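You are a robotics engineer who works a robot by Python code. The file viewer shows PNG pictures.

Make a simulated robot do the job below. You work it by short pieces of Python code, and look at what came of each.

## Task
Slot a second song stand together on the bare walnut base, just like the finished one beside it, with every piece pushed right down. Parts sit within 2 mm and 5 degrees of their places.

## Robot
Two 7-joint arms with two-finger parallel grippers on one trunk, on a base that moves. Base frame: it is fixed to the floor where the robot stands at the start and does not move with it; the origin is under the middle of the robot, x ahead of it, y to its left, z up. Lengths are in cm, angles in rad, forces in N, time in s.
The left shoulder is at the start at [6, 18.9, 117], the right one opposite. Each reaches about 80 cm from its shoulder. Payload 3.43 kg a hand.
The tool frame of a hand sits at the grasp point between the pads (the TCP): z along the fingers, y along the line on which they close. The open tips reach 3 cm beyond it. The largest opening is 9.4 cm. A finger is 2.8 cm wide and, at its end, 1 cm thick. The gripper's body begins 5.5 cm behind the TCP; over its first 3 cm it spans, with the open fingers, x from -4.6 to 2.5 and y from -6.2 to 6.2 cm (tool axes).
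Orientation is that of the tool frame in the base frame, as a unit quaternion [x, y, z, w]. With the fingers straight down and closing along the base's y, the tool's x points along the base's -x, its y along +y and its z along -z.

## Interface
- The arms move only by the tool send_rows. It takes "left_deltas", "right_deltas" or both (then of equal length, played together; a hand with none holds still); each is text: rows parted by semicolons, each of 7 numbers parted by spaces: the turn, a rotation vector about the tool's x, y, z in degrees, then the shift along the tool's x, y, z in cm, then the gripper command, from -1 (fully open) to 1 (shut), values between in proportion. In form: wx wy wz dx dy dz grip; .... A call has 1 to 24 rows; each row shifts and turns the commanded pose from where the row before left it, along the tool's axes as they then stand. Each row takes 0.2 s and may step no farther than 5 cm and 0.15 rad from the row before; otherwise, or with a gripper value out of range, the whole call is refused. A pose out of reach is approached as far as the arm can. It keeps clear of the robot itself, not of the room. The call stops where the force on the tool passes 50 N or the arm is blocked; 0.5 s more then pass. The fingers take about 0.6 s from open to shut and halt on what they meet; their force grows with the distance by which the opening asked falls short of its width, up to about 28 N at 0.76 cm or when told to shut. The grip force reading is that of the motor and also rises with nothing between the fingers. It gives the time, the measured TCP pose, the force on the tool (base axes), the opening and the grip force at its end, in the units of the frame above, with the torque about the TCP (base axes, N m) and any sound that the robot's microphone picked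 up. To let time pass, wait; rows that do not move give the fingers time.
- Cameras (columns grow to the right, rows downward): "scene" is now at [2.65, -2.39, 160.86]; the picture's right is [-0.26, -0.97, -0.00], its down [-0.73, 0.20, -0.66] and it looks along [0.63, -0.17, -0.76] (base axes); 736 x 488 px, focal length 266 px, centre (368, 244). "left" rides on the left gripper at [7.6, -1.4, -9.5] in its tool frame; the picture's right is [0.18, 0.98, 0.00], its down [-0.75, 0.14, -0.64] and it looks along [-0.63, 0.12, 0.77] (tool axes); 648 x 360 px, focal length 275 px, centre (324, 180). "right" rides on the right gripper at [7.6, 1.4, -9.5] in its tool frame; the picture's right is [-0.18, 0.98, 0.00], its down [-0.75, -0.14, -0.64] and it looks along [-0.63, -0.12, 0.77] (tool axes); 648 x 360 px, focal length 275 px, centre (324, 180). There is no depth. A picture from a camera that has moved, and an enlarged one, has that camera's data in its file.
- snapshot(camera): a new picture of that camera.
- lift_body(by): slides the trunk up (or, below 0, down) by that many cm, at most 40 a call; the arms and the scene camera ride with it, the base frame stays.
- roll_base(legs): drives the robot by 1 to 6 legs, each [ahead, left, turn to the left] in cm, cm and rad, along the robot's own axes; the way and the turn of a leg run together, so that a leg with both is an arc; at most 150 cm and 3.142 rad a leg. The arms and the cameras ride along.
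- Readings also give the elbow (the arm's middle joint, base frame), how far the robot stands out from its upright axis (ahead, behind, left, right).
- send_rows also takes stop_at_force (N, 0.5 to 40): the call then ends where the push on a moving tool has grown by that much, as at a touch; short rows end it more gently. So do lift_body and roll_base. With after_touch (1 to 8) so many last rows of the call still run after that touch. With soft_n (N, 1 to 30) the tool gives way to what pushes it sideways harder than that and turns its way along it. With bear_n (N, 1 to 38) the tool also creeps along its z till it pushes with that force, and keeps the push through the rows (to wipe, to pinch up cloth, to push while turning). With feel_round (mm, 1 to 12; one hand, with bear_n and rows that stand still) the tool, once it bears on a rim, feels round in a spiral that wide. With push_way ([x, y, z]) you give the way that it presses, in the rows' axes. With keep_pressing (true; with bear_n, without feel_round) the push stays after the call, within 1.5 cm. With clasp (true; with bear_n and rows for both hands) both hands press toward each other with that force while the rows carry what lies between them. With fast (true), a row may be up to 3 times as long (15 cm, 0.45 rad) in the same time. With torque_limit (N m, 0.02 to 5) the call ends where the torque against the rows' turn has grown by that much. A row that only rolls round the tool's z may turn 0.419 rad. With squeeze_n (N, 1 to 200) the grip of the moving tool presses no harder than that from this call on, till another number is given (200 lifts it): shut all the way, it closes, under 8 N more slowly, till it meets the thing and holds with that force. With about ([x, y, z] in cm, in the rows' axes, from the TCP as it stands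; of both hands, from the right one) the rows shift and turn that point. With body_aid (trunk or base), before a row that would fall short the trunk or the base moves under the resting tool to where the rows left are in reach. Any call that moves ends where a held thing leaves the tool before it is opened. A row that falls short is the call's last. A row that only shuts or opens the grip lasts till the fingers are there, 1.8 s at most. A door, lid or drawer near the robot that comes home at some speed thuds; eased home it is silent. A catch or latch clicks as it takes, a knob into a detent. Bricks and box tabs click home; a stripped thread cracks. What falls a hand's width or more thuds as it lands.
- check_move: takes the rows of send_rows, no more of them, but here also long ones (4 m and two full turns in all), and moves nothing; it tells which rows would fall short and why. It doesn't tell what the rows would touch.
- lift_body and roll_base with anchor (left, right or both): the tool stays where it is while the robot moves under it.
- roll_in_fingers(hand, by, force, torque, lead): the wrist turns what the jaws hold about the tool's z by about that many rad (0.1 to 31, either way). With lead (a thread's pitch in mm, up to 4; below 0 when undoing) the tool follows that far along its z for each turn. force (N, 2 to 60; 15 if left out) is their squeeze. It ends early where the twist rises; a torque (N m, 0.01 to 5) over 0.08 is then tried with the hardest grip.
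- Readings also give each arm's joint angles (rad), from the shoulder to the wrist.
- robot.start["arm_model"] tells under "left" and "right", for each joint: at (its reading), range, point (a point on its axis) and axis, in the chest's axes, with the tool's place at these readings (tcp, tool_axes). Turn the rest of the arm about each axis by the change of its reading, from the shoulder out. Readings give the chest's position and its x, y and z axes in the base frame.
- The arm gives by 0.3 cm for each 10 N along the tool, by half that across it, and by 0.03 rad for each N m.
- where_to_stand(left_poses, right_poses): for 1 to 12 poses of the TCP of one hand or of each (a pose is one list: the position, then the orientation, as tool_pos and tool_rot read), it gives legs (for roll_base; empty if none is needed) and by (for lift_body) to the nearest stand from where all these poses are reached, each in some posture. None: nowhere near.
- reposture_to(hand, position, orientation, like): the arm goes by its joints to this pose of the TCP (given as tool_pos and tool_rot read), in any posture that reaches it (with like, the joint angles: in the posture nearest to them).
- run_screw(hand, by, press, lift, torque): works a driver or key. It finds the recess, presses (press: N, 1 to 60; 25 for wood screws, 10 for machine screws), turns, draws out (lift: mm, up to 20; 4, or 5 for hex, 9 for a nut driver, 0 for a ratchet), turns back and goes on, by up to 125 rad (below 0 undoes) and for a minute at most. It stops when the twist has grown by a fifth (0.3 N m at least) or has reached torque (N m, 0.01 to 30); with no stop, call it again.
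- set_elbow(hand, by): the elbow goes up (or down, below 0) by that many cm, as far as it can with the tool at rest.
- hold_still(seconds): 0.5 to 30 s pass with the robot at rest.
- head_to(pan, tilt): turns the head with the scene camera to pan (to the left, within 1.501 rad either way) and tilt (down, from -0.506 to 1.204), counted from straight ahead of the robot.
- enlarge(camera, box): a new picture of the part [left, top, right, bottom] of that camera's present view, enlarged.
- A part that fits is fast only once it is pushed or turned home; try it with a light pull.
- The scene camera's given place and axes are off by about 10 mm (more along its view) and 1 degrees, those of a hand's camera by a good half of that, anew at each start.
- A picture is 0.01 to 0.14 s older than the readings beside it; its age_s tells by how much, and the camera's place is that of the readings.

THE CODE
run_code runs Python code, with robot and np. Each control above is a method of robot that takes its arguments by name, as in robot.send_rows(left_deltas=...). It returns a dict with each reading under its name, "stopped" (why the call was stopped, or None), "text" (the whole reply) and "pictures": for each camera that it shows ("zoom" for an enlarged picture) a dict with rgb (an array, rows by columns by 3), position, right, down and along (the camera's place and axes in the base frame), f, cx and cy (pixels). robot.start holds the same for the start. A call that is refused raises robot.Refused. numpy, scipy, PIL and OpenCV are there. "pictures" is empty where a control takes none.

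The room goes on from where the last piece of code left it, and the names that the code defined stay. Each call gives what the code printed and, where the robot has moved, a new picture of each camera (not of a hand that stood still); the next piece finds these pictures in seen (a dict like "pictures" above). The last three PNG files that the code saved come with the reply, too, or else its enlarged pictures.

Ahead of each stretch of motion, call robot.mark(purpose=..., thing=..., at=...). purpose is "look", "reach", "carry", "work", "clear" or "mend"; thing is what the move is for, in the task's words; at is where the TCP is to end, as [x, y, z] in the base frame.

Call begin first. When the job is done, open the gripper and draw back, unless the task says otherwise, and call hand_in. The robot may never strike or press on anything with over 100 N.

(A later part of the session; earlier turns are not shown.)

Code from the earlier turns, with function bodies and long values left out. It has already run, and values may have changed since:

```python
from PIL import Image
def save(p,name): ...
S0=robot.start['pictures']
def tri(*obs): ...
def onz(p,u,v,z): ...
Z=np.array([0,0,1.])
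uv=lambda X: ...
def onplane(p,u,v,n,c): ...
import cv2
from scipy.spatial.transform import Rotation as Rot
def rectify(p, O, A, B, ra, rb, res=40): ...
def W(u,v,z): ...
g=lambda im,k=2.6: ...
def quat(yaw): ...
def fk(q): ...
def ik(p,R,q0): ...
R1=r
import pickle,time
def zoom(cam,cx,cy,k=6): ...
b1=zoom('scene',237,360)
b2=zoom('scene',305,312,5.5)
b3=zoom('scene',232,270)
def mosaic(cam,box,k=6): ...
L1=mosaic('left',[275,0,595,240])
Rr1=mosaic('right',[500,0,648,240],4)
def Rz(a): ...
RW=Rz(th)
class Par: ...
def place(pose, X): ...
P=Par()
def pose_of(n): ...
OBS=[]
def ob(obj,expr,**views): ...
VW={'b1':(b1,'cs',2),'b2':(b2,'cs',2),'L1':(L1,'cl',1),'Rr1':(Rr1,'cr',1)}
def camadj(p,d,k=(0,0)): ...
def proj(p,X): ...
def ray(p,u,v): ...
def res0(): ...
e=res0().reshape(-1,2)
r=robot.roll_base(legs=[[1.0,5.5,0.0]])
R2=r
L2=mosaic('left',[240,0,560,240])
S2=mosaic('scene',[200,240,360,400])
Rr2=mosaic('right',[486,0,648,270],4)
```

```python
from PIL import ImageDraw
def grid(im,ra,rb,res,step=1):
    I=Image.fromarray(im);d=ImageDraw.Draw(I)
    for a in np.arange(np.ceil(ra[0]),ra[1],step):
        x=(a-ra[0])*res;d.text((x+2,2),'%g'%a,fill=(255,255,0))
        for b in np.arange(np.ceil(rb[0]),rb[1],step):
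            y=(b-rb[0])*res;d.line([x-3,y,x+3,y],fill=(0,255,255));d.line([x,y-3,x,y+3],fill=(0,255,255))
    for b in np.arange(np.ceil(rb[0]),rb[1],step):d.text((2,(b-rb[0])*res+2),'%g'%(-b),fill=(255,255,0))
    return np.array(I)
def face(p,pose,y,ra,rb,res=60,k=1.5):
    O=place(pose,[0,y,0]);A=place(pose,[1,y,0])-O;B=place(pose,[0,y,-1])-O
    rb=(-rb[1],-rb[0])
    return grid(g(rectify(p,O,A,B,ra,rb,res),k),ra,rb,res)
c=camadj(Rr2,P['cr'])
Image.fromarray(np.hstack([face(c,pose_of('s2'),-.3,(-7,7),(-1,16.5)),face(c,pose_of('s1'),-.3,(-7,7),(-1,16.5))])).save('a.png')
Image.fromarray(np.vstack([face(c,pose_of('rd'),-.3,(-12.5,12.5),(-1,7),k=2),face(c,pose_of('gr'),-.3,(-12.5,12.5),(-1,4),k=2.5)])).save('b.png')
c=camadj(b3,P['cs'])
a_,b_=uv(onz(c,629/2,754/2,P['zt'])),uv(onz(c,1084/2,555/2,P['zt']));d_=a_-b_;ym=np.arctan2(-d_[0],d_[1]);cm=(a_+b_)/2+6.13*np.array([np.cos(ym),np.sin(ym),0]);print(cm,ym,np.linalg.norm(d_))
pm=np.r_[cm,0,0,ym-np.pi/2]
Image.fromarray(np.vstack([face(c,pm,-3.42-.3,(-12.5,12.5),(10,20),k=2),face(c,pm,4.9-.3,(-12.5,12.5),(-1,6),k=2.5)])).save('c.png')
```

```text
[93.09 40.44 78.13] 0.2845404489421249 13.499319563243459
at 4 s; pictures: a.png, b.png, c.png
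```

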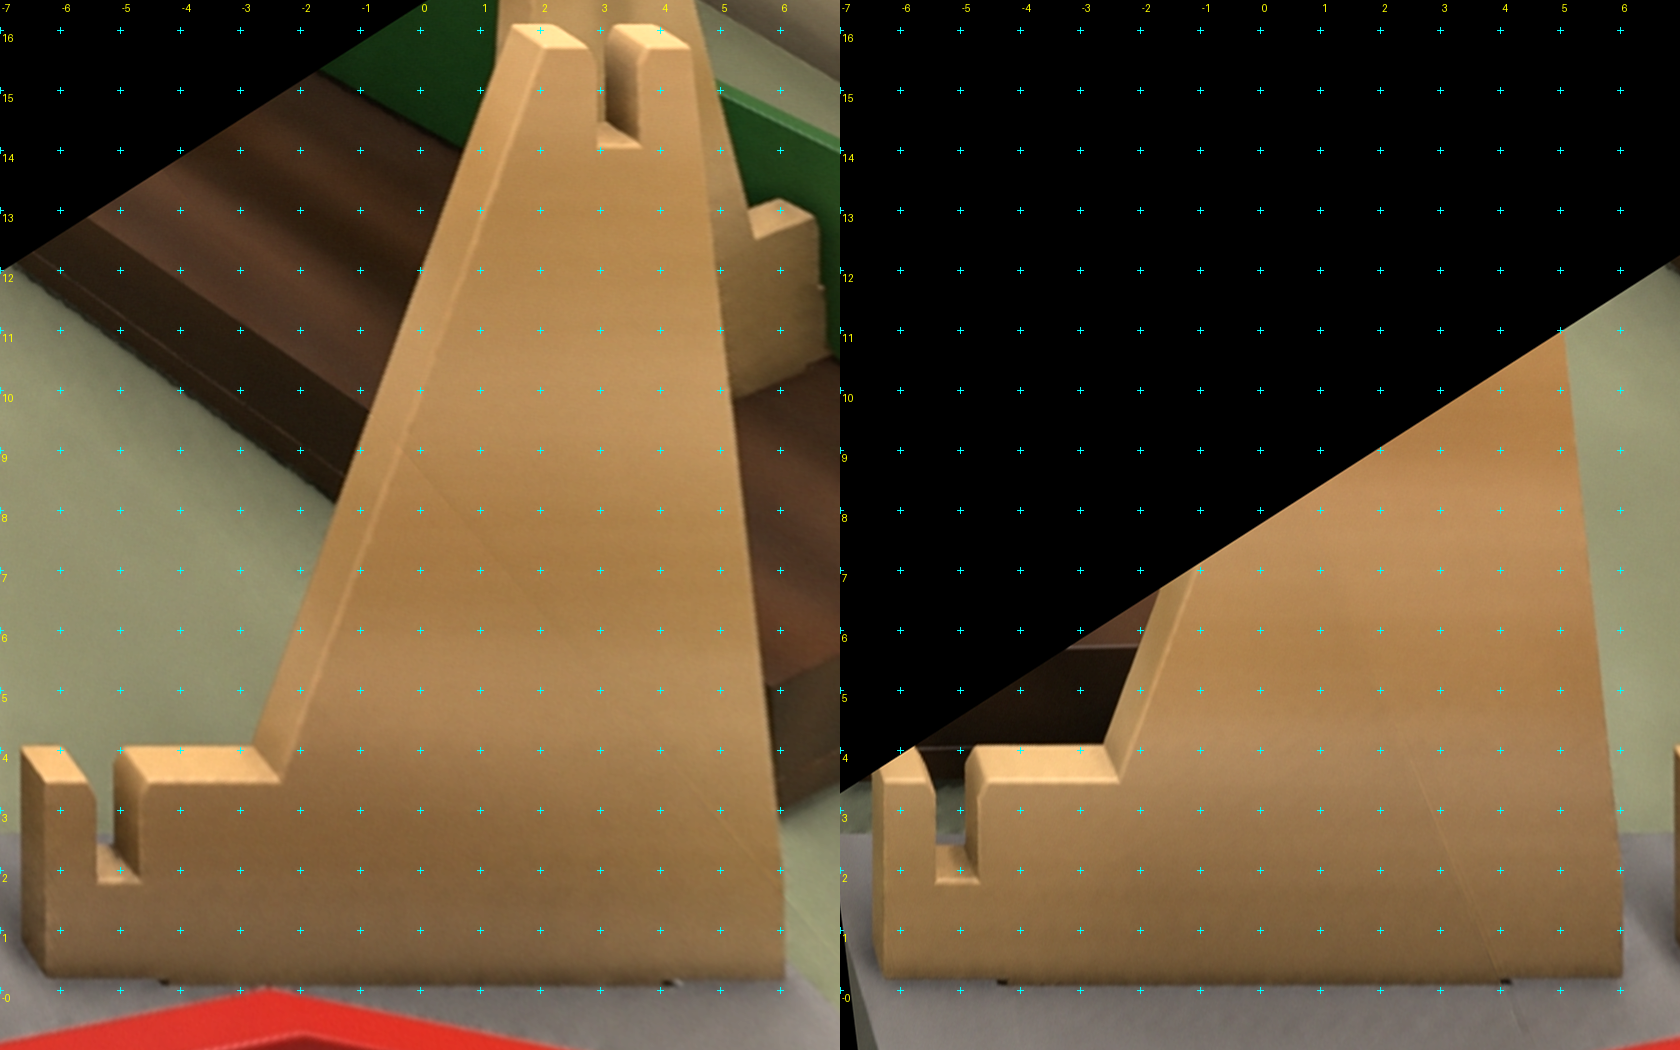

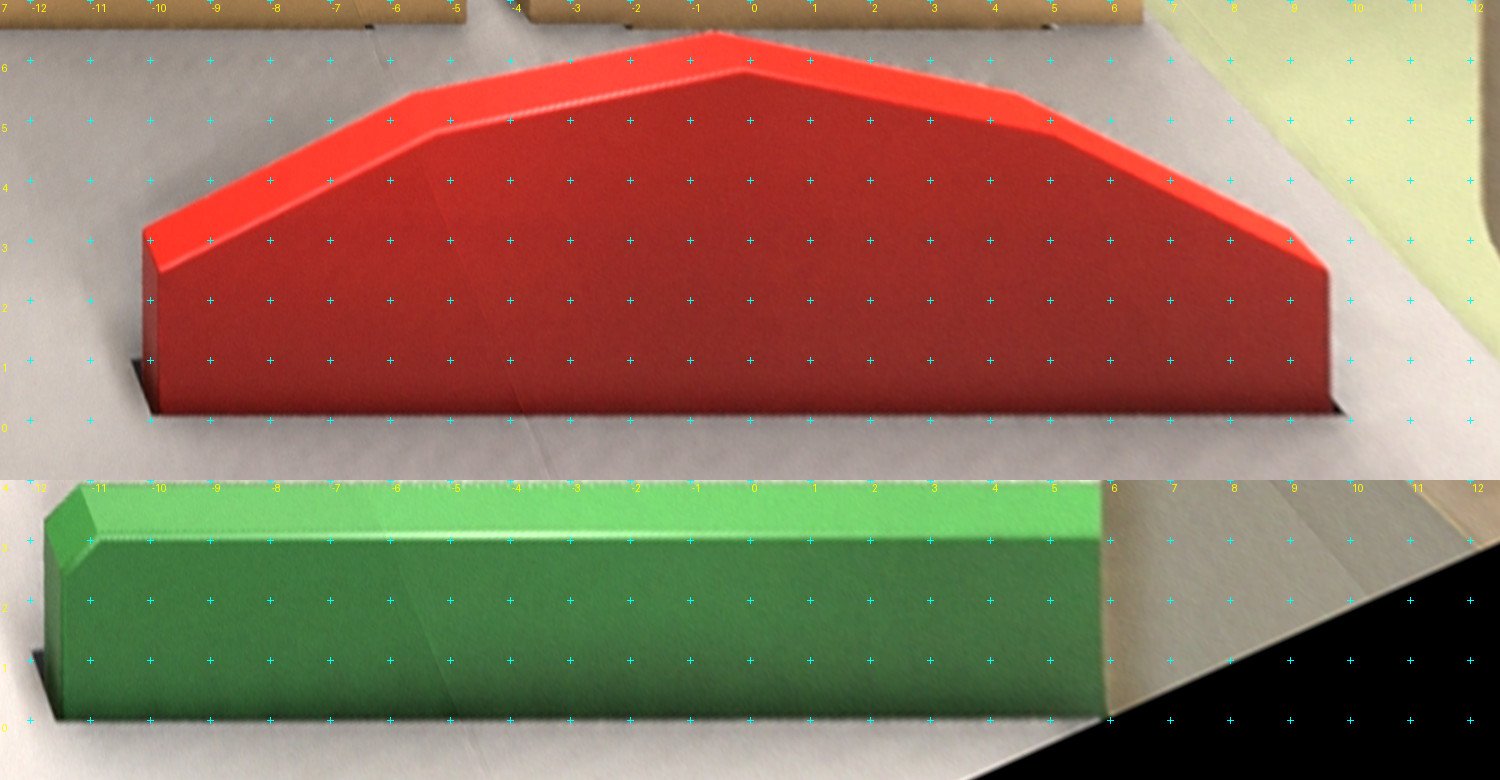

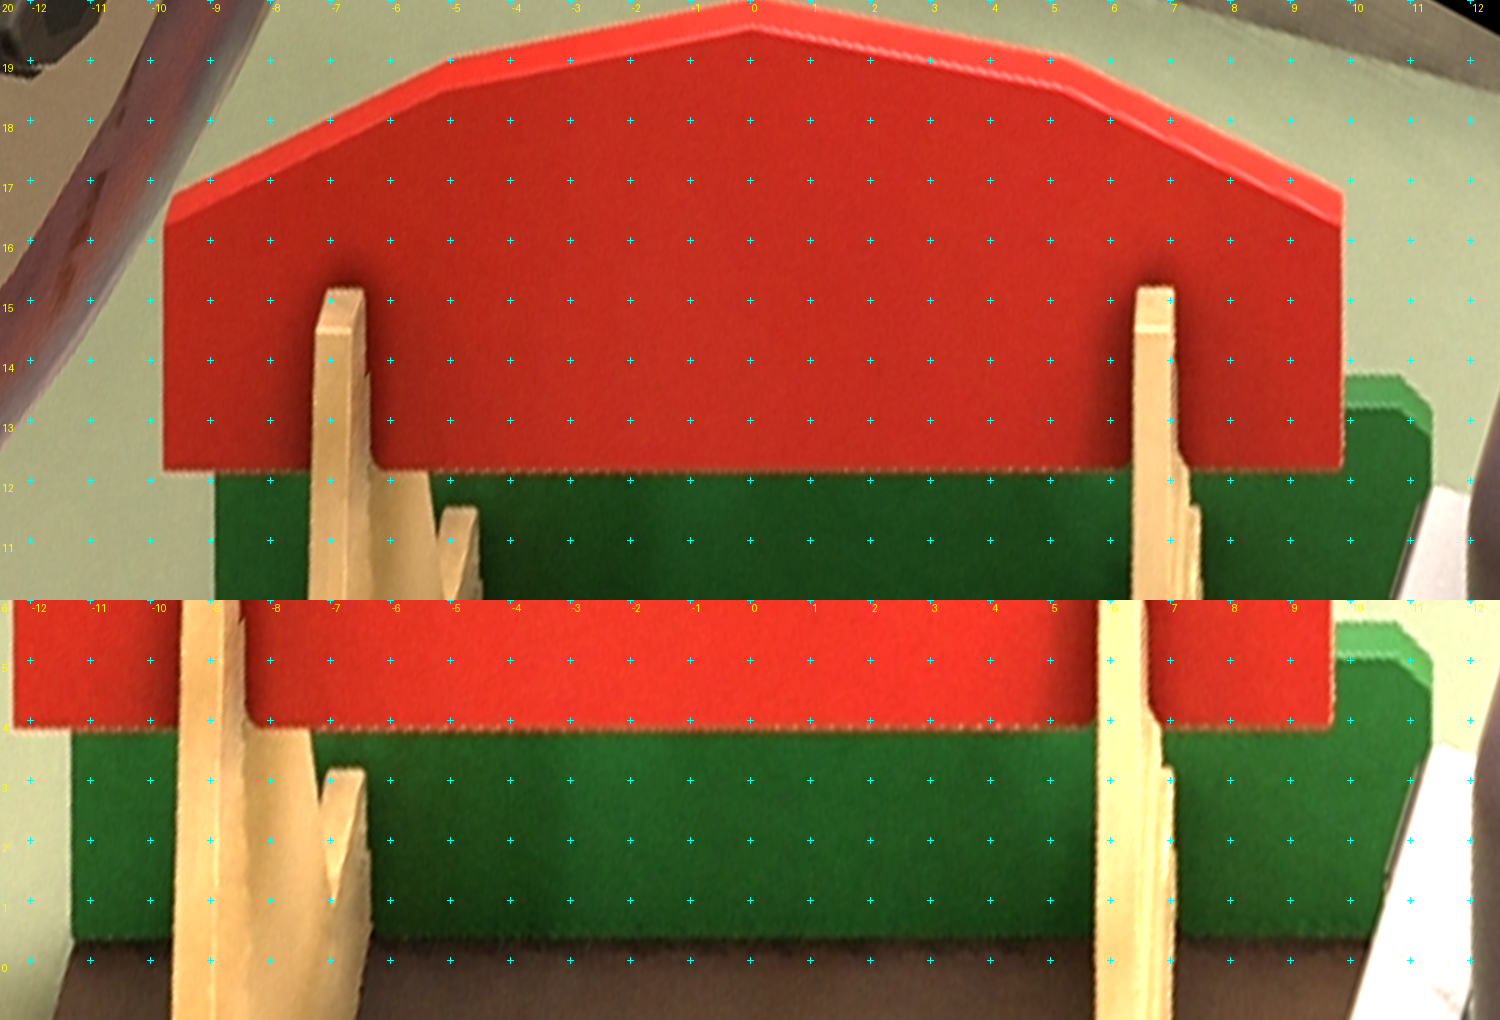

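```python
P0=P
P=Par()
P.add('cs',np.zeros(6),[.6,.6,1.2,.011,.011,.011]);P.add('cl',np.zeros(6),[.35,.35,.6,.006,.006,.006]);P.add('cr',np.zeros(6),[.35,.35,.6,.006,.006,.006])
for c in('cs','cl','cr'):P.v[c]=P0.v[c].copy()
P.add('zt',P0['zt'],2);P.add('base',P0['base'],[3,3,.1]);P.add('rack',P0['rack'],[3,3,.1])
DIM=dict(bu=6.78,bv=11.375,bh=2.24,su=4.19,sv=6.735,sw=.35,ru=13.28,rv=7.68,t=.3,L=6.14,H=15.3,sT=2.18,sB=4.62,sJ=-2.24,hS=3.22,hB=1.55,nG=-4.93,nR=3.4,nw=.35,nd=1.66,cw=.16,ch=.3,tL=4.1,tD=1.55,tcw=.16,tch=.3,rL=9.76,rE=4.05,rA=7.3,rM=5.2,rN=6.3,gL=11.35,gH=4.62,gc=.58,pw=.35,pd=1.5,gd=1.2,bev=.04)
for n,v in DIM.items():P.add(n,v,max(.04,.04*abs(v)))
P.sd['bev'][:]=.02
P.add('s1',np.r_[P0['s1'][:2],P0['zt']+.1,0,0,-.022],[2,2,2,.03,.003,.03]);P.add('s2',np.r_[P0['s2'][:2],P0['zt']+.1,0,0,-.022],[2,2,2,.03,.003,.03])
P.add('rd',np.r_[P0['rd'][:2],P0['zt']-1.7,0,0,-.022],[2,2,2,.03,.002,.03]);P.add('gr',np.r_[P0['gr'][:2],P0['zt']-1.7,0,0,-.022],[2,2,2,.03,.002,.03])
class NS: pass
def dims():
    d=NS();d.__dict__={n:P[n] for n in DIM};return d
def outline(kind,d):
    def nt(c,h): return [(c+d.nw+d.cw,h),(c+d.nw,h-d.ch),(c+d.nw,h-d.nd),(c-d.nw,h-d.nd),(c-d.nw,h-d.ch),(c-d.nw-d.cw,h)]
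    def nb(c,h): return [(c-d.pw-d.cw,0),(c-d.pw,d.ch),(c-d.pw,h),(c+d.pw,h),(c+d.pw,d.ch),(c+d.pw+d.cw,0)]
    if kind=='side':o=[(-d.L,0),(-d.tL,0),(-d.tL,-d.tD+d.tch),(-d.tL+d.tcw,-d.tD),(d.tL-d.tcw,-d.tD),(d.tL,-d.tD+d.tch),(d.tL,0),(d.L,0),(d.L,d.hB),(d.sB,d.H)]+nt(d.nR,d.H)+[(d.sT,d.H),(d.sJ,d.hS)]+nt(d.nG,d.hS)+[(-d.L,d.hS)]
    if kind=='red':o=[(-d.rL,0)]+nb(-d.sv,d.pd)+nb(d.sv,d.pd)+[(d.rL,0),(d.rL,d.rE),(d.rM,d.rN),(0,d.rA),(-d.rM,d.rN),(-d.rL,d.rE)]
    if kind=='green':o=[(-d.gL,0)]+nb(-d.sv,d.gd)+nb(d.sv,d.gd)+[(d.gL,0),(d.gL,d.gH-d.gc),(d.gL-d.gc,d.gH),(-d.gL+d.gc,d.gH),(-d.gL,d.gH-d.gc)]
    return np.array(o)
def edges(kind,d):
    # A,B,n1,n2,always,radius
    if kind in('side','red','green'):
        o=outline(kind,d);n=len(o);o2=np.roll(o,-1,0);e=o2-o;e/=np.linalg.norm(e,axis=1)[:,None]
        N=np.c_[e[:,1],np.zeros(n),-e[:,0]];Y=np.tile([0,1.,0],(n,1))
        a=np.c_[o[:,0],np.zeros(n),o[:,1]];b=np.roll(a,-1,0)
        A=np.vstack([a+Y*d.t,a-Y*d.t,a-Y*d.t]);B=np.vstack([b+Y*d.t,b-Y*d.t,a+Y*d.t])
        return A,B,np.vstack([N,N,N]),np.vstack([Y,-Y,np.roll(N,1,0)]),np.zeros(3*n,bool),d.bev
    hu,hv=(d.bu,d.bv) if kind=='base' else (d.ru,d.rv)
    E=[];cs=np.array([(-1,-1,0),(1,-1,0),(1,1,0),(-1,1,0)],float);ns=np.array([(0,-1,0),(1,0,0),(0,1,0),(-1,0,0)],float)
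    for i in range(4):
        a=cs[i]*[hu,hv,0];b=cs[(i+1)%4]*[hu,hv,0]
        E+=[(a,b,Z,ns[i],True),(a,a-d.bh*Z,ns[i],ns[i-1],False)]
    if kind=='base':
        for s in(-1,1):
            for i in range(4):E.append((cs[i]*[d.su,d.sw,0]+[0,s*d.sv,0],cs[(i+1)%4]*[d.su,d.sw,0]+[0,s*d.sv,0],Z,-ns[i],True))
    return tuple(np.array([e[k] for e in E]) for k in range(5))+(0.,)
def T_of(pose):
    return RW@Rz(pose[5])@Rot.from_rotvec([pose[3],pose[4],0]).as_matrix(),RW@pose[:3]
def pose_from(R,t):
    Rl=RW.T@R;yaw=np.arctan2(Rl[1,0]-Rl[0,1],Rl[0,0]+Rl[1,1]);w=Rot.from_matrix(Rz(-yaw)@Rl).as_rotvec()
    return np.r_[RW.T@t,w[0],w[1],yaw]
def inpoly(o,x,y):
    r=np.zeros(x.shape,bool)
    for (x1,y1),(x2,y2) in zip(o,np.roll(o,-1,0)):
        if y1!=y2:r^=((y1>y)!=(y2>y))&(x<(x2-x1)*(y-y1)/(y2-y1)+x1)
    return r
def hitbox(X,c,lo_,hi_):
    D=c-X;D=np.where(abs(D)<1e-9,1e-9,D);t1=(lo_-X)/D;t2=(hi_-X)/D
    tn=np.maximum(np.minimum(t1,t2).max(1),0);tf=np.minimum(np.maximum(t1,t2).min(1),1);return tn<tf,tn,tf
def hidden(kind,R,t,X,c,d):
    X=(X-t)@R;c=(c-t)@R
    if kind in('base','rack'):
        hu,hv=(d.bu,d.bv) if kind=='base' else (d.ru,d.rv)
        return hitbox(X,c,np.array([-hu,-hv,-d.bh]),np.array([hu,hv,0]))[0]
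    if isinstance(kind,tuple):return hitbox(X,c,np.array(kind[0]),np.array(kind[1]))[0]
    o=outline(kind,d);h,tn,tf=hitbox(X,c,np.array([-12,-d.t,-2]),np.array([12,d.t,16]))
    tt=tn[:,None]+(tf-tn)[:,None]*np.linspace(0,1,25);Q=X[:,None]+(c-X)[:,None]*tt[...,None]
    return h&inpoly(o,Q[...,0],Q[...,2]).any(1)
MP=np.array([7.62,-1.42,-9.5]);ma=np.array([-.6313,.1175,.7666]);ma/=np.linalg.norm(ma);mr=np.array([.183,.9831,0]);mr-=ma*(mr@ma);mr/=np.linalg.norm(mr);MC=np.c_[mr,np.cross(ma,mr),ma]
def tool_from_cam(p):
    q=camadj(p,np.zeros(6));R=np.c_[q['right'],q['down'],q['along']]@MC.T
    return R,q['position']-R@MP
def gripboxes(w):
    h=w/2
    return [((-1.3,h-.05,-.5),(1.3,h+1.2,3.15)),((-1.3,-h-1.2,-.5),(1.3,-h+.05,3.15)),((-1.6,h-.1,-6),(1.6,h+2,.3)),((-1.6,-h-2,-6),(1.6,-h+.1,.3)),((-4.7,-6.6,-30),(2.6,6.6,-5.3))]
VIEWS={}
def addview(name,p,objs,tool=None,width=9.4,sd=(.04,.001),mask=None):
    cam={'left':'cl','right':'cr','scene':'cs'}[p['cam']]
    im=cv2.GaussianBlur(p['rgb'].astype(np.float32),(0,0),1.0)
    if cam=='cl':tool=tool_from_cam(p)
    VIEWS[name]=dict(p=p,cam=cam,objs=objs,tool=tool,width=width,im=im,mask=mask,m={})
    P.add('n_'+name,np.zeros(6),[sd[0]]*3+[sd[1]]*3)
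def camof(name):
    v=VIEWS[name];return camadj(v['p'],P[v['cam']]+P['n_'+name])
def toolof(name):
    v=VIEWS[name];return tool_from_cam(camadj(v['p'],P['n_'+name]))
FL=np.diag([1.,-1,-1])
def objT(o):
    if isinstance(o,tuple):   # (in-hand parameter, left view)
        R,t=toolof(o[1]);x=P[o[0]];return R@FL@Rot.from_rotvec(x[3:]).as_matrix(),t+R@FL@x[:3]
    return T_of(pose_of(o))
def silh(kind,o,c,d):
    R,t=objT(o);A,B,n1,n2,al,rad=edges(kind,d);cl_=(c['position']-t)@R
    vv=cl_-(A+B)/2;f1=(n1*vv).sum(1)>0;f2=(n2*vv).sum(1)>0
    m=np.cross(B-A,vv);m/=np.linalg.norm(m,axis=1)[:,None];m*=np.where(((n1+n2)*m).sum(1)<0,-1,1)[:,None]
    off=rad*(m-(n1+n2)/(1+(n1*n2).sum(1))[:,None])
    return (A+off)@R.T+t,(B+off)@R.T+t,(f1!=f2)|(al&(f1|f2)),m@R.T,(n1+n2)@R.T,f1!=f2
def match(name,w=8,step=6,thr=1.5,only=None):
    v=VIEWS[name];c=camof(name);d=dims();im=v['im'];Hh,Ww=im.shape[:2];tw,th_=((736,488) if v['cam']=='cs' else (648,360))
    occ=[(k,)+objT(o) for k,o in v['objs']]
    if v['tool'] is not None:
        occ+=[(b,)+tuple(v['tool']) for b in gripboxes(v['width'])]
        if v['cam']!='cl':occ.append((((2,-4,-16),(11,1.5,-7.5)),)+tuple(v['tool']))
    for k,o in v['objs']:
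        if only is not None and o not in only:continue
        A,B,ok,m,nn,sil=silh(k,o,c,d);out=[]
        for i in np.where(ok)[0]:
            if min((A[i]-c['position'])@c['along'],(B[i]-c['position'])@c['along'])<1:continue
            a,b=proj(c,A[i]),proj(c,B[i]);Ln=np.linalg.norm(b-a)
            if Ln<12:continue
            n=int(min(max(2,(Ln-8)/step),60));tt=np.linspace(5/Ln,1-5/Ln,n);X=A[i]+tt[:,None]*(B[i]-A[i]);q=proj(c,X)
            e=(b-a)/Ln;nv=np.array([-e[1],e[0]])
            good=(q[:,0]>w+3)&(q[:,0]<Ww-w-3)&(q[:,1]>w+3)&(q[:,1]<Hh-w-3)
            good&=(abs((q[:,0]+tw/2)%tw-tw/2)>4+abs(nv[0])*min(w,4))&(abs((q[:,1]+th_/2)%th_-th_/2)>4+abs(nv[1])*min(w,4))
            if v['mask'] is not None:good&=~v['mask'](q[:,0],q[:,1])
            if not good.any():continue
            px=np.linalg.norm(X.mean(0)-c['position'])/c['f']
            for j,(kk,R,t) in enumerate(occ):
                own=j<len(v['objs']) and v['objs'][j][1]==o
                for dx in ([nn[i]*.03,nn[i]*.03+m[i]*3*px*sil[i]] if own else [m[i]*4*px,-m[i]*4*px]):
                    good&=~hidden(kk,R,t,X+dx,c['position'],d)
            if not good.any():continue
            q=q[good];s=np.arange(-w-1,w+1.01,.5)
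            G=0
            for sh in(-2,-1,0,1,2):
                Q=(q[:,None]+s[None,:,None]*nv+sh*e-.5).astype(np.float32);G=G+cv2.remap(im,Q[...,0],Q[...,1],cv2.INTER_LINEAR)/5
            gr=np.linalg.norm(G[:,2:]-G[:,:-2],axis=2);ss=s[1:-1]
            j=(gr*np.exp(-.5*(ss/(1.2*w))**2))[:,1:-1].argmax(1)+1;ar=np.arange(len(j))
            for _ in range(2):j=np.clip(j+(gr[ar,j+1]>gr[ar,j])-(gr[ar,j-1]>gr[ar,j]).astype(int),1,len(ss)-2)
            g0,g1,g2=gr[ar,j-1],gr[ar,j],gr[ar,j+1];pk=(g1>=g0)&(g1>=g2)&(g1>thr)
            so=ss[j]+.25*(g0-g2)/np.minimum(g0-2*g1+g2,-1e-6)
            for qq in (q+so[:,None]*nv)[pk]:out.append((i,qq[0],qq[1],1/np.sqrt(1+pk.sum()/5)))
        v['m'][(k,o)]=np.array(out).reshape(-1,4)
def vres(name,d,raw=False,only=None):
    v=VIEWS[name];c=camof(name);out={}
    for (k,o),M in v['m'].items():
        if not len(M) or (only is not None and o not in only):continue
        A,B=silh(k,o,c,d)[:2];i=M[:,0].astype(int);a,b=proj(c,A[i]),proj(c,B[i]);e=b-a;e/=np.linalg.norm(e,axis=1)[:,None]
        r_=(M[:,1]-a[:,0])*-e[:,1]+(M[:,2]-a[:,1])*e[:,0]
        out[o]=r_ if raw else np.sign(r_)*np.sqrt(np.log1p((r_/RS[0])**2))*RS[0]/.6*M[:,3]
    return out if raw else (np.concatenate(list(out.values())) if out else np.zeros(0))
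RS=[1.5];EXTRA=[]
def fit(views,names,ws=(12,5,3),rematch=None,only=None,nfev=12,quiet=False):
    for w in ws:
        for n in (views if rematch is None else rematch):match(n,w,only=only)
        RS[0]=max(1.2,w/2.5)
        def f():
            d=dims();return np.concatenate([vres(n,d,only=only) for n in views]+[np.atleast_1d(e()) for e in EXTRA])
        P.solve(f,names,loss='linear',max_nfev=nfev)
    if not quiet:
        for n in views:print(n,{(o if isinstance(o,str) else o[0]):(len(r_),round(float(np.median(abs(r_))),2)) for o,r_ in vres(n,dims(),True).items()})
def draw(name,fn,box=None,k=1,gain=1.4,pts=True):
    v=VIEWS[name];c=camof(name);d=dims();I=Image.fromarray(g(v['p']['rgb'],gain));box=box or (0,0,I.width,I.height)
    I=I.crop(box).resize((int((box[2]-box[0])*k),int((box[3]-box[1])*k)),Image.BICUBIC);D=ImageDraw.Draw(I);o0=np.array(box[:2])
    for kk,o in v['objs']:
        A,B,ok=silh(kk,o,c,d)[:3]
        for a,b in zip(A[ok],B[ok]):
            if min((a-c['position'])@c['along'],(b-c['position'])@c['along'])>1:D.line([*((proj(c,a)-o0)*k),*((proj(c,b)-o0)*k)],fill=(0,255,255))
        if pts:
            for m in v['m'].get((kk,o),[]):
                x,y=(m[1:3]-o0)*k;D.ellipse([x-1,y-1,x+1,y+1],fill=(255,0,255))
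    I.save(fn)
ALL=[('base','base'),('rack','rack'),('side','s1'),('side','s2'),('red','rd'),('green','gr')]
addview('L1',L1,ALL);addview('L2',L2,ALL)
addview('S2',S2,ALL,tool_from_cam(L2),mask=lambda x,y:(x<355)&(y>830))
addview('Rr2',Rr2,ALL,mask=lambda x,y:y>595+1.15*x);addview('Rr1',Rr1,ALL,mask=lambda x,y:y>595+1.15*x)
for n,p in(('b1',b1),('b2',b2)):p['cam']='scene'
addview('b2',b2,ALL,tool_from_cam(L1))
t0=time.time()
vs=['L1','L2','S2','Rr1','Rr2','b2']
for n in vs:
    sd=P.sd['n_'+n].copy();P.sd['n_'+n]*=3;fit([n],['n_'+n],ws=(14,8),quiet=True);P.sd['n_'+n]=sd
NM=['cs','cl','cr','zt','base','rack','s1','s2','rd','gr']+'bu bv su sv sw ru rv t L H sT sB sJ hS hB nG nR rL rE rA rN gL gH bev'.split()
fit(vs,NM+['n_'+n for n in vs],ws=(7,4,3),nfev=6);P.show();print(time.time()-t0)
draw('L2','a.png');draw('S2','b.png');draw('Rr2','c.png')
```

```text
L1 {'base': (372, 0.38), 'rack': (127, 0.32), 's1': (174, 0.2), 's2': (169, 0.21), 'rd': (128, 0.46), 'gr': (66, 1.33)}
L2 {'base': (315, 0.13), 'rack': (129, 0.31), 's1': (139, 0.28), 's2': (159, 0.23), 'rd': (128, 0.1), 'gr': (61, 0.25)}
S2 {'base': (300, 0.22), 'rack': (163, 0.24), 's1': (81, 0.21), 's2': (17, 0.24), 'rd': (43, 0.22), 'gr': (60, 0.59)}
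Rr1 {'rack': (75, 0.21), 's1': (17, 0.06), 's2': (105, 0.18), 'rd': (107, 0.15), 'gr': (74, 0.1)}
Rr2 {'rack': (82, 0.21), 's1': (96, 0.22), 's2': (163, 0.16), 'rd': (101, 0.09), 'gr': (55, 0.21)}
b2 {'base': (80, 0.33), 'rack': (143, 0.22), 's1': (66, 0.21), 's2': (20, 0.2), 'rd': (39, 0.17), 'gr': (46, 0.52)}
cs [-0.6163 -0.1121  0.1555 -0.0005  0.0007 -0.0161] +- [0.2525 0.2448 0.4056 0.0016 0.0025 0.0027]
cl [ 0.2448  0.0054  0.0319  0.0016  0.0025 -0.0082] +- [0.2336 0.2284 0.3596 0.0013 0.0023 0.0027]
cr [-0.4219  0.014  -0.0279 -0.0122  0.0014  0.007 ] +- [0.2353 0.2314 0.3643 0.0013 0.0024 0.0027]
zt [77.9907] +- [0.3476]
base [60.2225 40.0503  0.0086] +- [0.312  0.2704 0.0033]
rack [71.5273 17.7072 -0.0182] +- [0.3024 0.2448 0.0033]
s1 [64.8303 23.5276 77.9259 -0.0057 -0.0002 -0.0181] +- [0.2996 0.2448 0.3476 0.0011 0.0017 0.0034]
s2 [78.4826 23.2691 77.957  -0.0059 -0.0014 -0.0191] +- [0.3121 0.2577 0.348  0.0011 0.0017 0.0034]
rd [71.5423 17.7137 76.2208 -0.0036 -0.0009 -0.0185] +- [0.3019 0.245  0.3616 0.0021 0.0013 0.0033]
gr [71.4229 12.0562 76.3073  0.005  -0.0009 -0.018 ] +- [0.2999 0.2417 0.3866 0.0057 0.0014 0.0034]
bu [6.8365] +- [0.0262]
bv [11.3711] +- [0.0442]
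su [4.1922] +- [0.0165]
sv [6.7306] +- [0.0263]
sw [0.3409] +- [0.003]
ru [13.4402] +- [0.0505]
rv [7.7192] +- [0.0289]
t [0.2993] +- [0.0027]
L [6.1977] +- [0.0241]
H [15.5277] +- [0.0628]
sT [2.213] +- [0.0305]
sB [4.6996] +- [0.0336]
sJ [-2.2863] +- [0.014]
hS [3.308] +- [0.025]
hB [1.5889] +- [0.053]
nG [-4.9677] +- [0.0198]
nR [3.4723] +- [0.0298]
rL [9.8111] +- [0.0375]
rE [4.0293] +- [0.1236]
rA [7.3572] +- [0.124]
rN [6.3039] +- [0.1241]
gL [11.3635] +- [0.0431]
gH [4.6189] +- [0.184]
bev [0.0394] +- [0.0082]
n_L1 [ 0.003   0.0148 -0.0605 -0.0008 -0.0003 -0.0013] +- [0.0309 0.0306 0.0298 0.0007 0.0007 0.0007]
n_L2 [ 0.0002 -0.0147  0.0606  0.0008  0.0004  0.0011] +- [0.0311 0.0307 0.0298 0.0007 0.0007 0.0007]
n_S2 [ 0.0051  0.0019  0.0035 -0.0001 -0.0002  0.0004] +- [0.0368 0.0375 0.0359 0.0008 0.0008 0.0008]
n_Rr1 [-0.008   0.0061 -0.0408 -0.0003  0.0004  0.0006] +- [0.0331 0.0353 0.0326 0.0008 0.0008 0.0008]
n_Rr2 [ 0.0025 -0.006   0.0407 -0.     -0.0003 -0.0004] +- [0.0329 0.0352 0.0326 0.0008 0.0008 0.0008]
n_b2 [-0.0079 -0.0024 -0.0033  0.0001  0.0002 -0.0006] +- [0.0369 0.0375 0.0359 0.0008 0.0008 0.0008]
19.99687695503235
at 4 s; pictures: a.png, b.png, c.png
```

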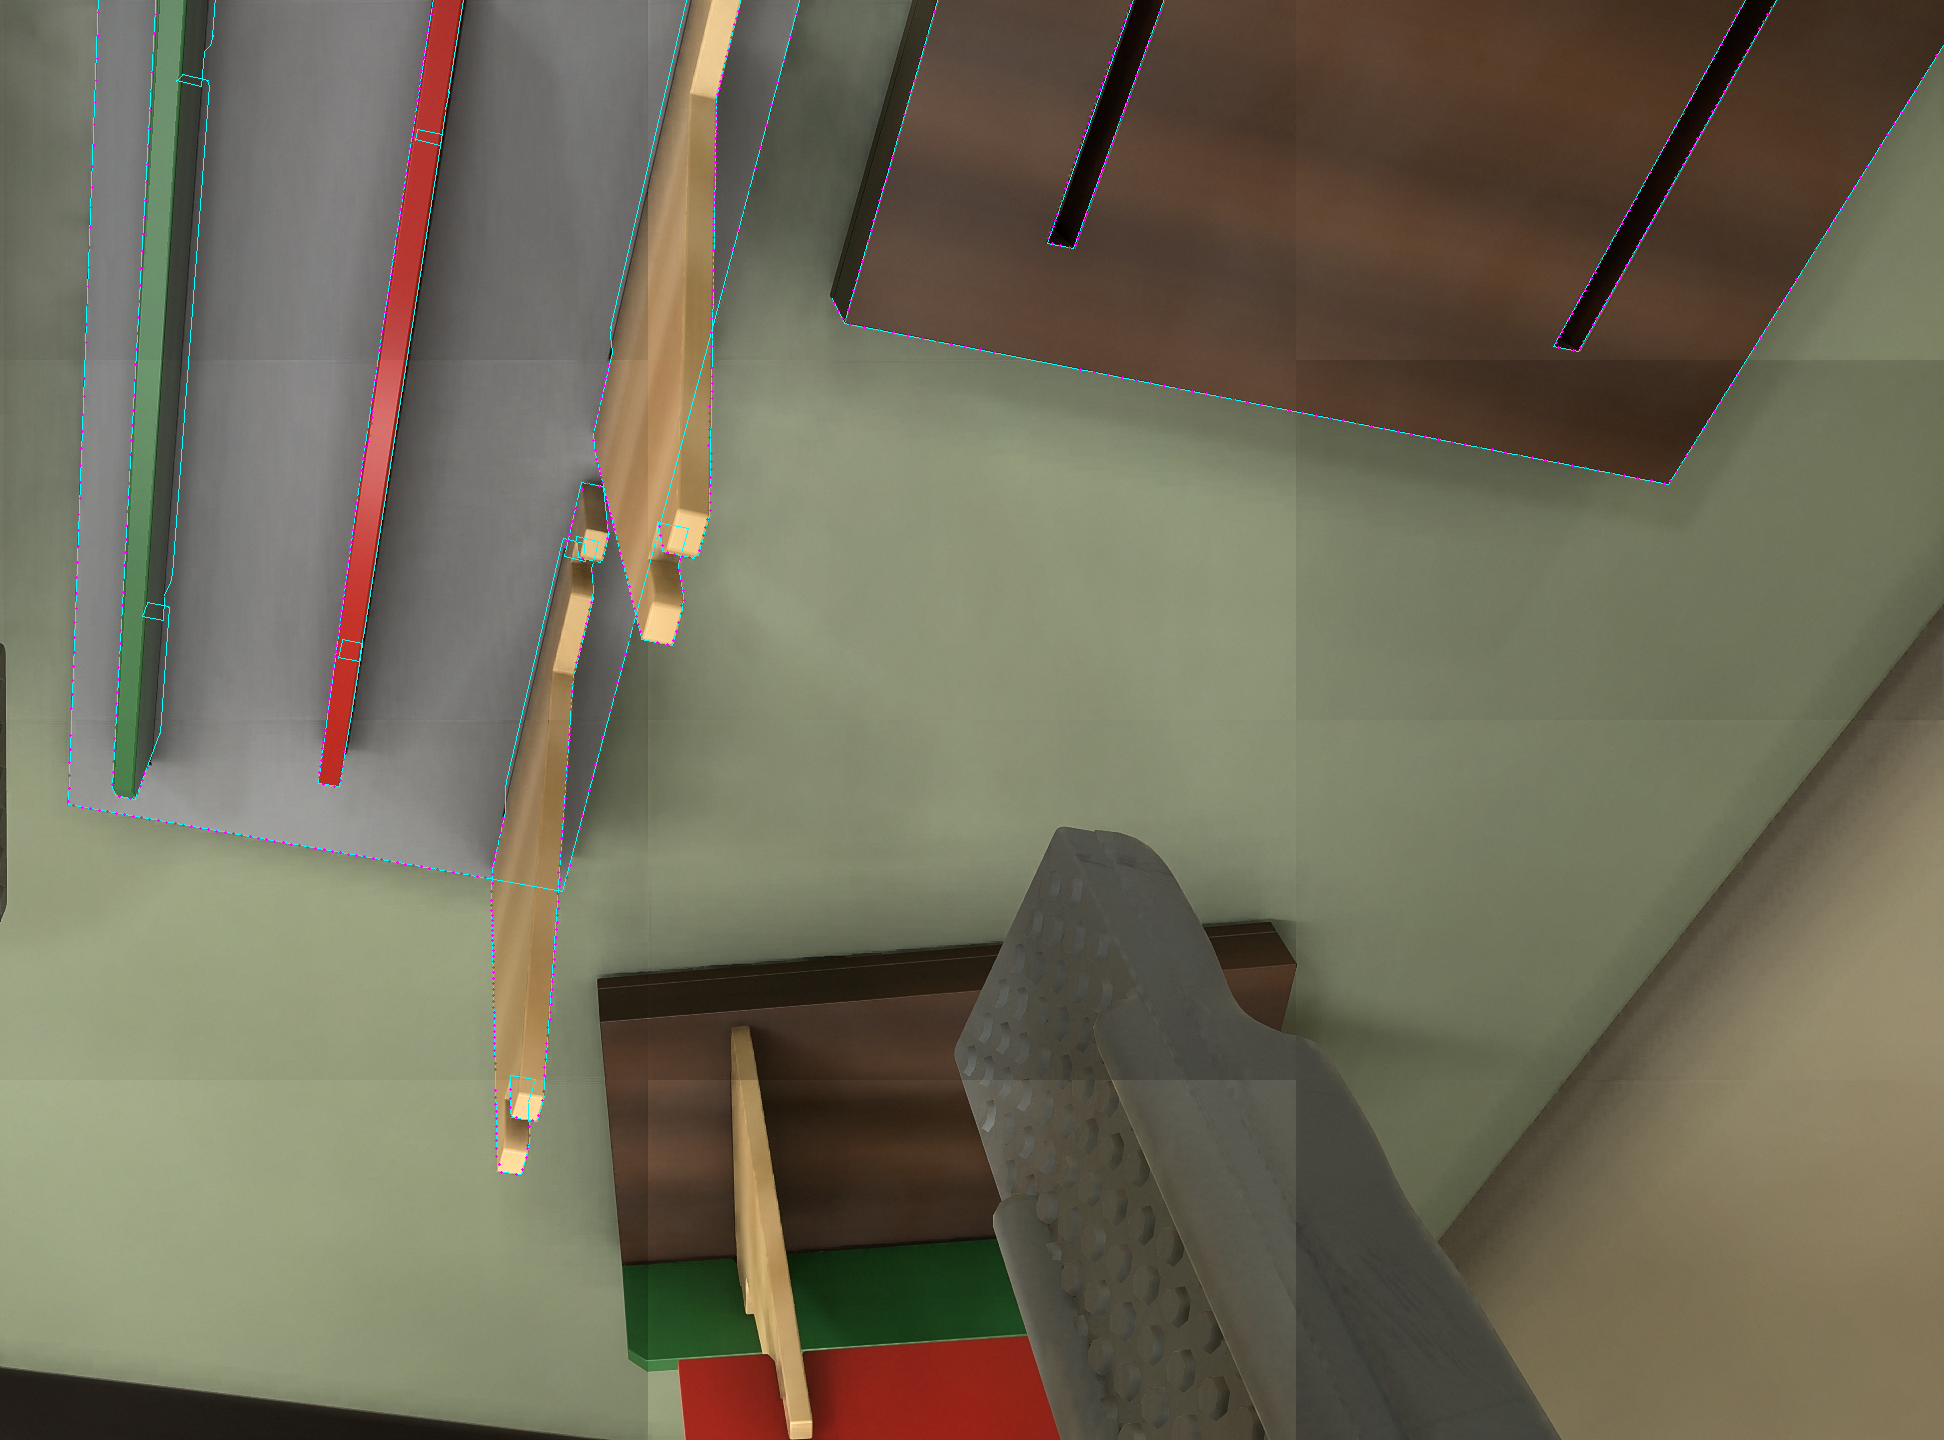

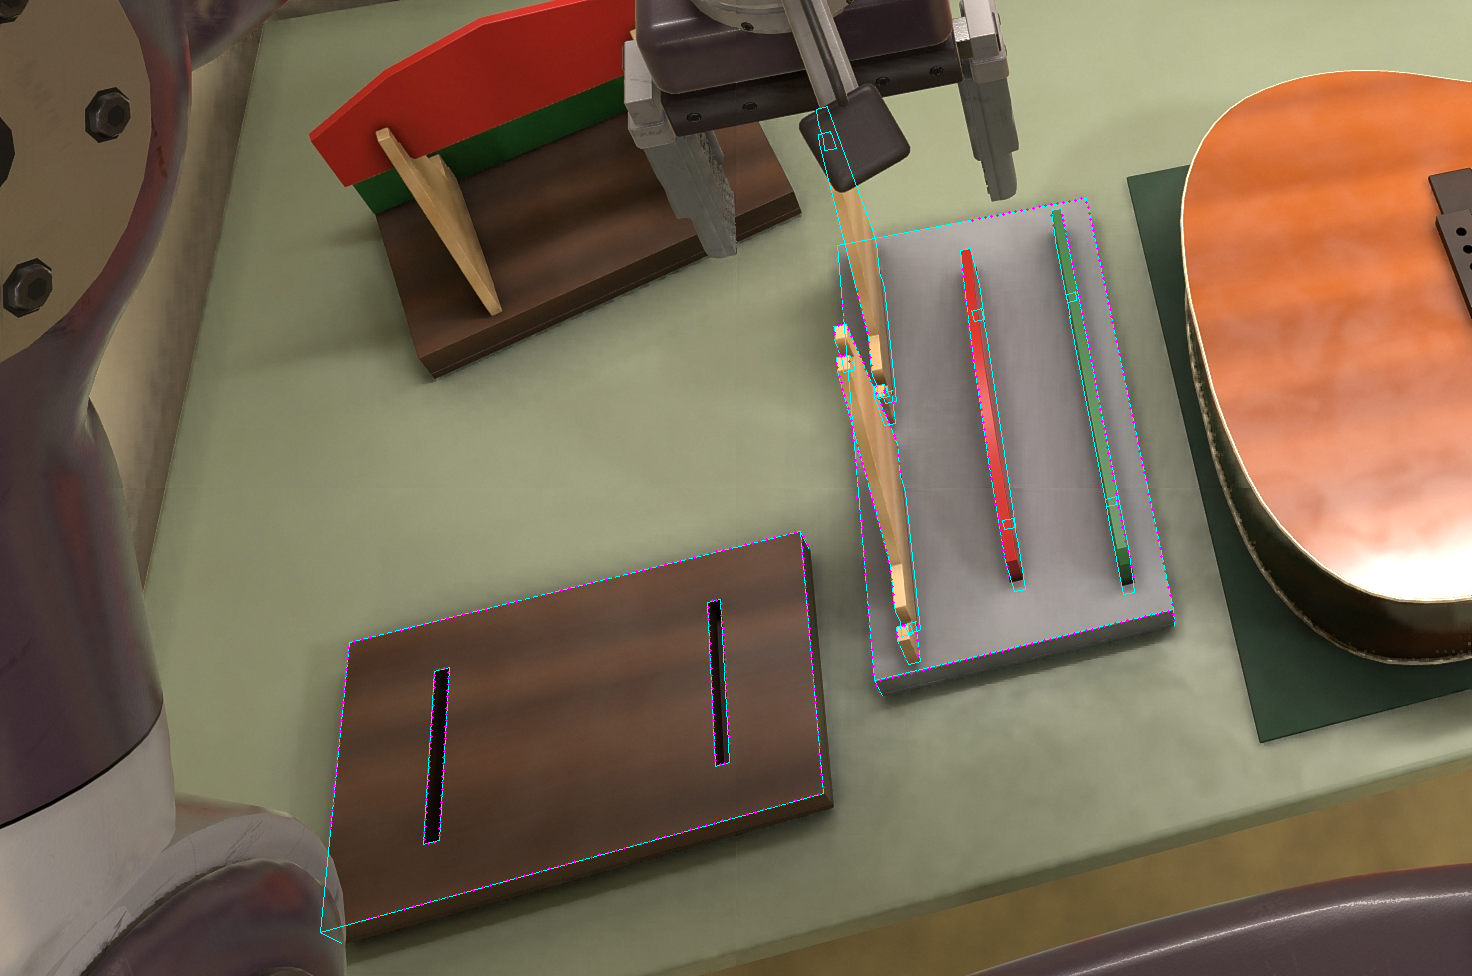

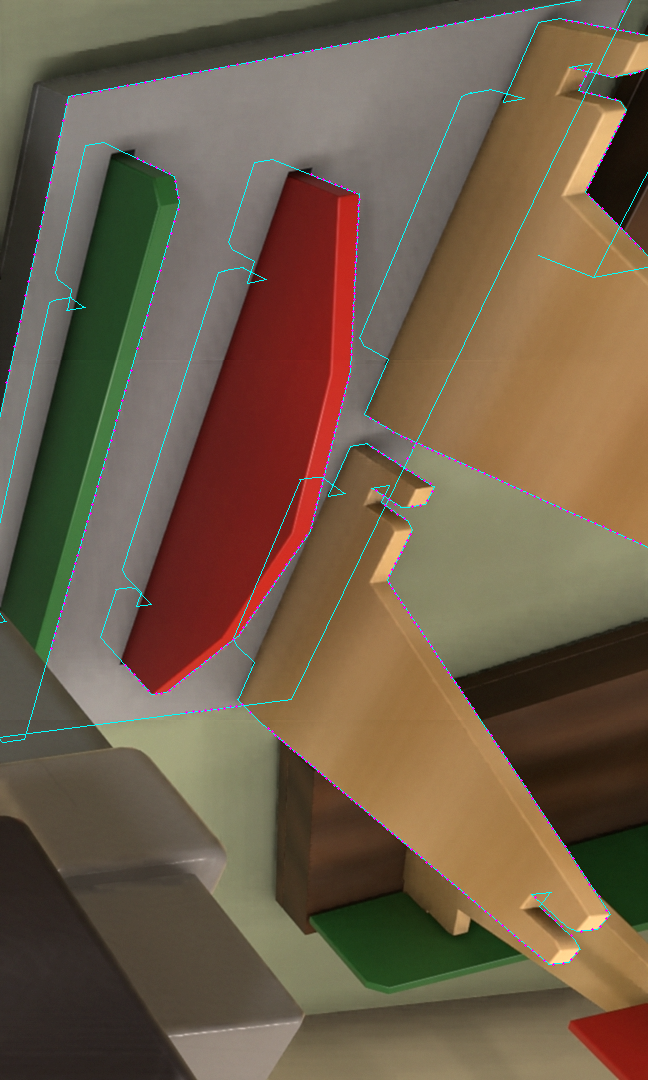

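```python
def Rtool(yaw,rx=0,ry=0):
    # upright tool, camera on the side opposite to 'yaw' (table axes); small leans about the table's u and v
    return RW@Rot.from_rotvec([rx,ry,0]).as_matrix()@Rz(yaw)@np.diag([-1.,1,-1])
def gcmd(w): return float(np.clip(1-2*w/9.4,-1,1))
def rows_from(Rs,ps,gs):
    out=[]
    for i in range(1,len(ps)):
        w=np.degrees(Rot.from_matrix(Rs[i-1].T@Rs[i]).as_rotvec());d=Rs[i-1].T@(ps[i]-ps[i-1])
        out.append(' '.join('%.4f'%x for x in [*w,*d,gs[i]]))
    return '; '.join(out)
def ease(n,a=3):
    v=np.minimum(1,np.minimum((np.arange(n)+.6)/a,(n-np.arange(n)-.4)/a));return np.r_[0,np.cumsum(v)/v.sum()]
def now():
    p=robot.snapshot(camera='left')['pictures']['left'];return tool_from_cam(p)
def tl(R,t):
    x=pose_from(R@np.diag([-1.,1,-1]),t);w=Rz(x[5])@np.r_[x[3:5],0]
    return np.r_[x[:3],w[:2],x[5]]
def f4(x): return np.array2string(np.array(x),precision=4)
def path(R0,p0,Rt,via,turn,n,g0,g1,rot=(0,1),grip=(0,1),a=3,rnd=3):
    # via: points in table axes; corners rounded over rnd cm; turn: about how far the hand yaws
    pts=np.array([p0]+[W(*q) for q in via]);Ls=np.r_[0,np.cumsum(np.linalg.norm(np.diff(pts,axis=0),axis=1))]
    s=ease(n,a);ps=[]
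    for x in s*Ls[-1]:
        h=min(rnd,x,Ls[-1]-x);xs=x+np.linspace(-h,h,21);ps.append(np.array([np.interp(xs,Ls,pts[:,k]).mean() for k in range(3)]))
    rest=Rot.from_matrix((Rz(turn)@R0).T@Rt).as_rotvec()
    i0,i1=int(round(rot[0]*n)),int(round(rot[1]*n));e=ease(i1-i0,2);sr=np.r_[np.zeros(i0),e,np.ones(n-i1)]
    Rs=[Rz(turn*x)@R0@Rot.from_rotvec(rest*x).as_matrix() for x in sr]
    gs=g0+(g1-g0)*np.clip((np.linspace(0,1,n+1)-grip[0])/(grip[1]-grip[0]),0,1)
    return Rs,ps,gs
LOG=[]
def send(rows,**kw):
    r=robot.send_rows(left_deltas=rows,**kw);LOG.append(r)
    Rr_=Rot.from_quat(r['left_tool_rot']).as_matrix()
    print('stopped',r['stopped'],'| t',r['clock'],'| F(uvz)',RW.T@np.array(r['left_ft_force']),'| M',RW.T@np.array(r['left_torque']),'| grip',r['left_grip_width'],r['left_gripper_force'])
    print(' read',f4(tl(Rr_,np.array(r['left_tool_pos']))),'q',r['left_joint angles'])
    if 'left' in r['pictures']:print(' cam ',f4(tl(*tool_from_cam(r['pictures']['left']))))
    for ln in r['text'].split('\n'):
        if not ln.startswith(('clock','left_tool','left_ft_force:','left_torque','left_grip','left_joint','left_elbow','right_','trunk','robot x','stands','chest','head')):print(' ',ln)
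    return r
R0,p0=now();print(f4(tl(R0,p0)))
GO=gcmd(3.6)
tg=[64.83+2.6,23.48,98.8];Rt=Rtool(-np.pi-.018)
rows=rows_from(*path(R0,p0,Rt,[tg],-np.pi,24,-1,GO,grip=(.5,.9)))
ck=robot.check_move(left_deltas=rows);print(ck['text'])
```

```text
[ 64.5388  19.7893 112.6058  -0.004   -0.0002  -0.0064]
every row is in reach
at 4 s; pictures: scene
```

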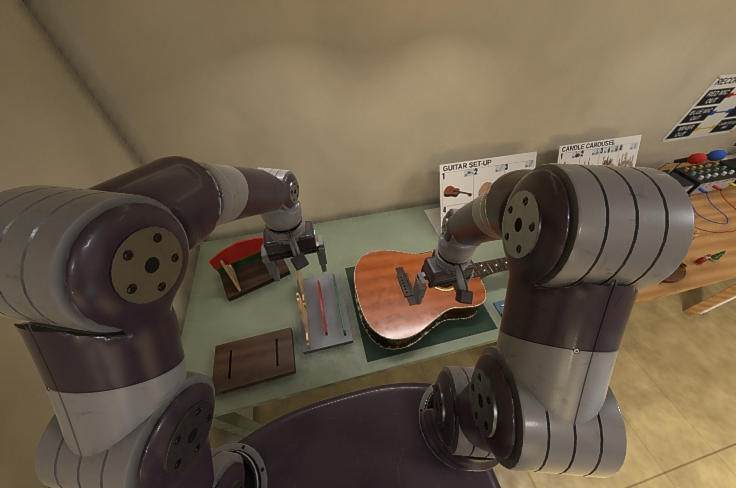

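```python
robot.mark(purpose='reach',thing='first wooden side piece in the rack',at=list(W(67.4,23.5,88.8)))
R0=Rtool(-.009,-.002,0);p0=W(64.58,19.72,112.53)
rows=rows_from(*path(R0,p0,Rt,[tg],-np.pi,24,-1,GO,grip=(.5,.9)))
r=send(rows);CMD=[Rt,W(*tg)]
L3=mosaic('left',[0,0,648,240]);save(L3,'a.png')
```

```text
stopped None | t 9.9 | F(uvz) [-0.96  0.28  0.  ] | M [0.01 0.01 0.02] | grip 3.62 0.2
 read [67.2757 23.4013 99.      0.0032  0.0031  3.1238] q [-0.293, 0.581, 0.124, 1.85, -0.003, 0.586, -2.857]
  left joints allow a turn about the tool's z of: [0.175, -5.76]
at 10 s; pictures: scene, left
```

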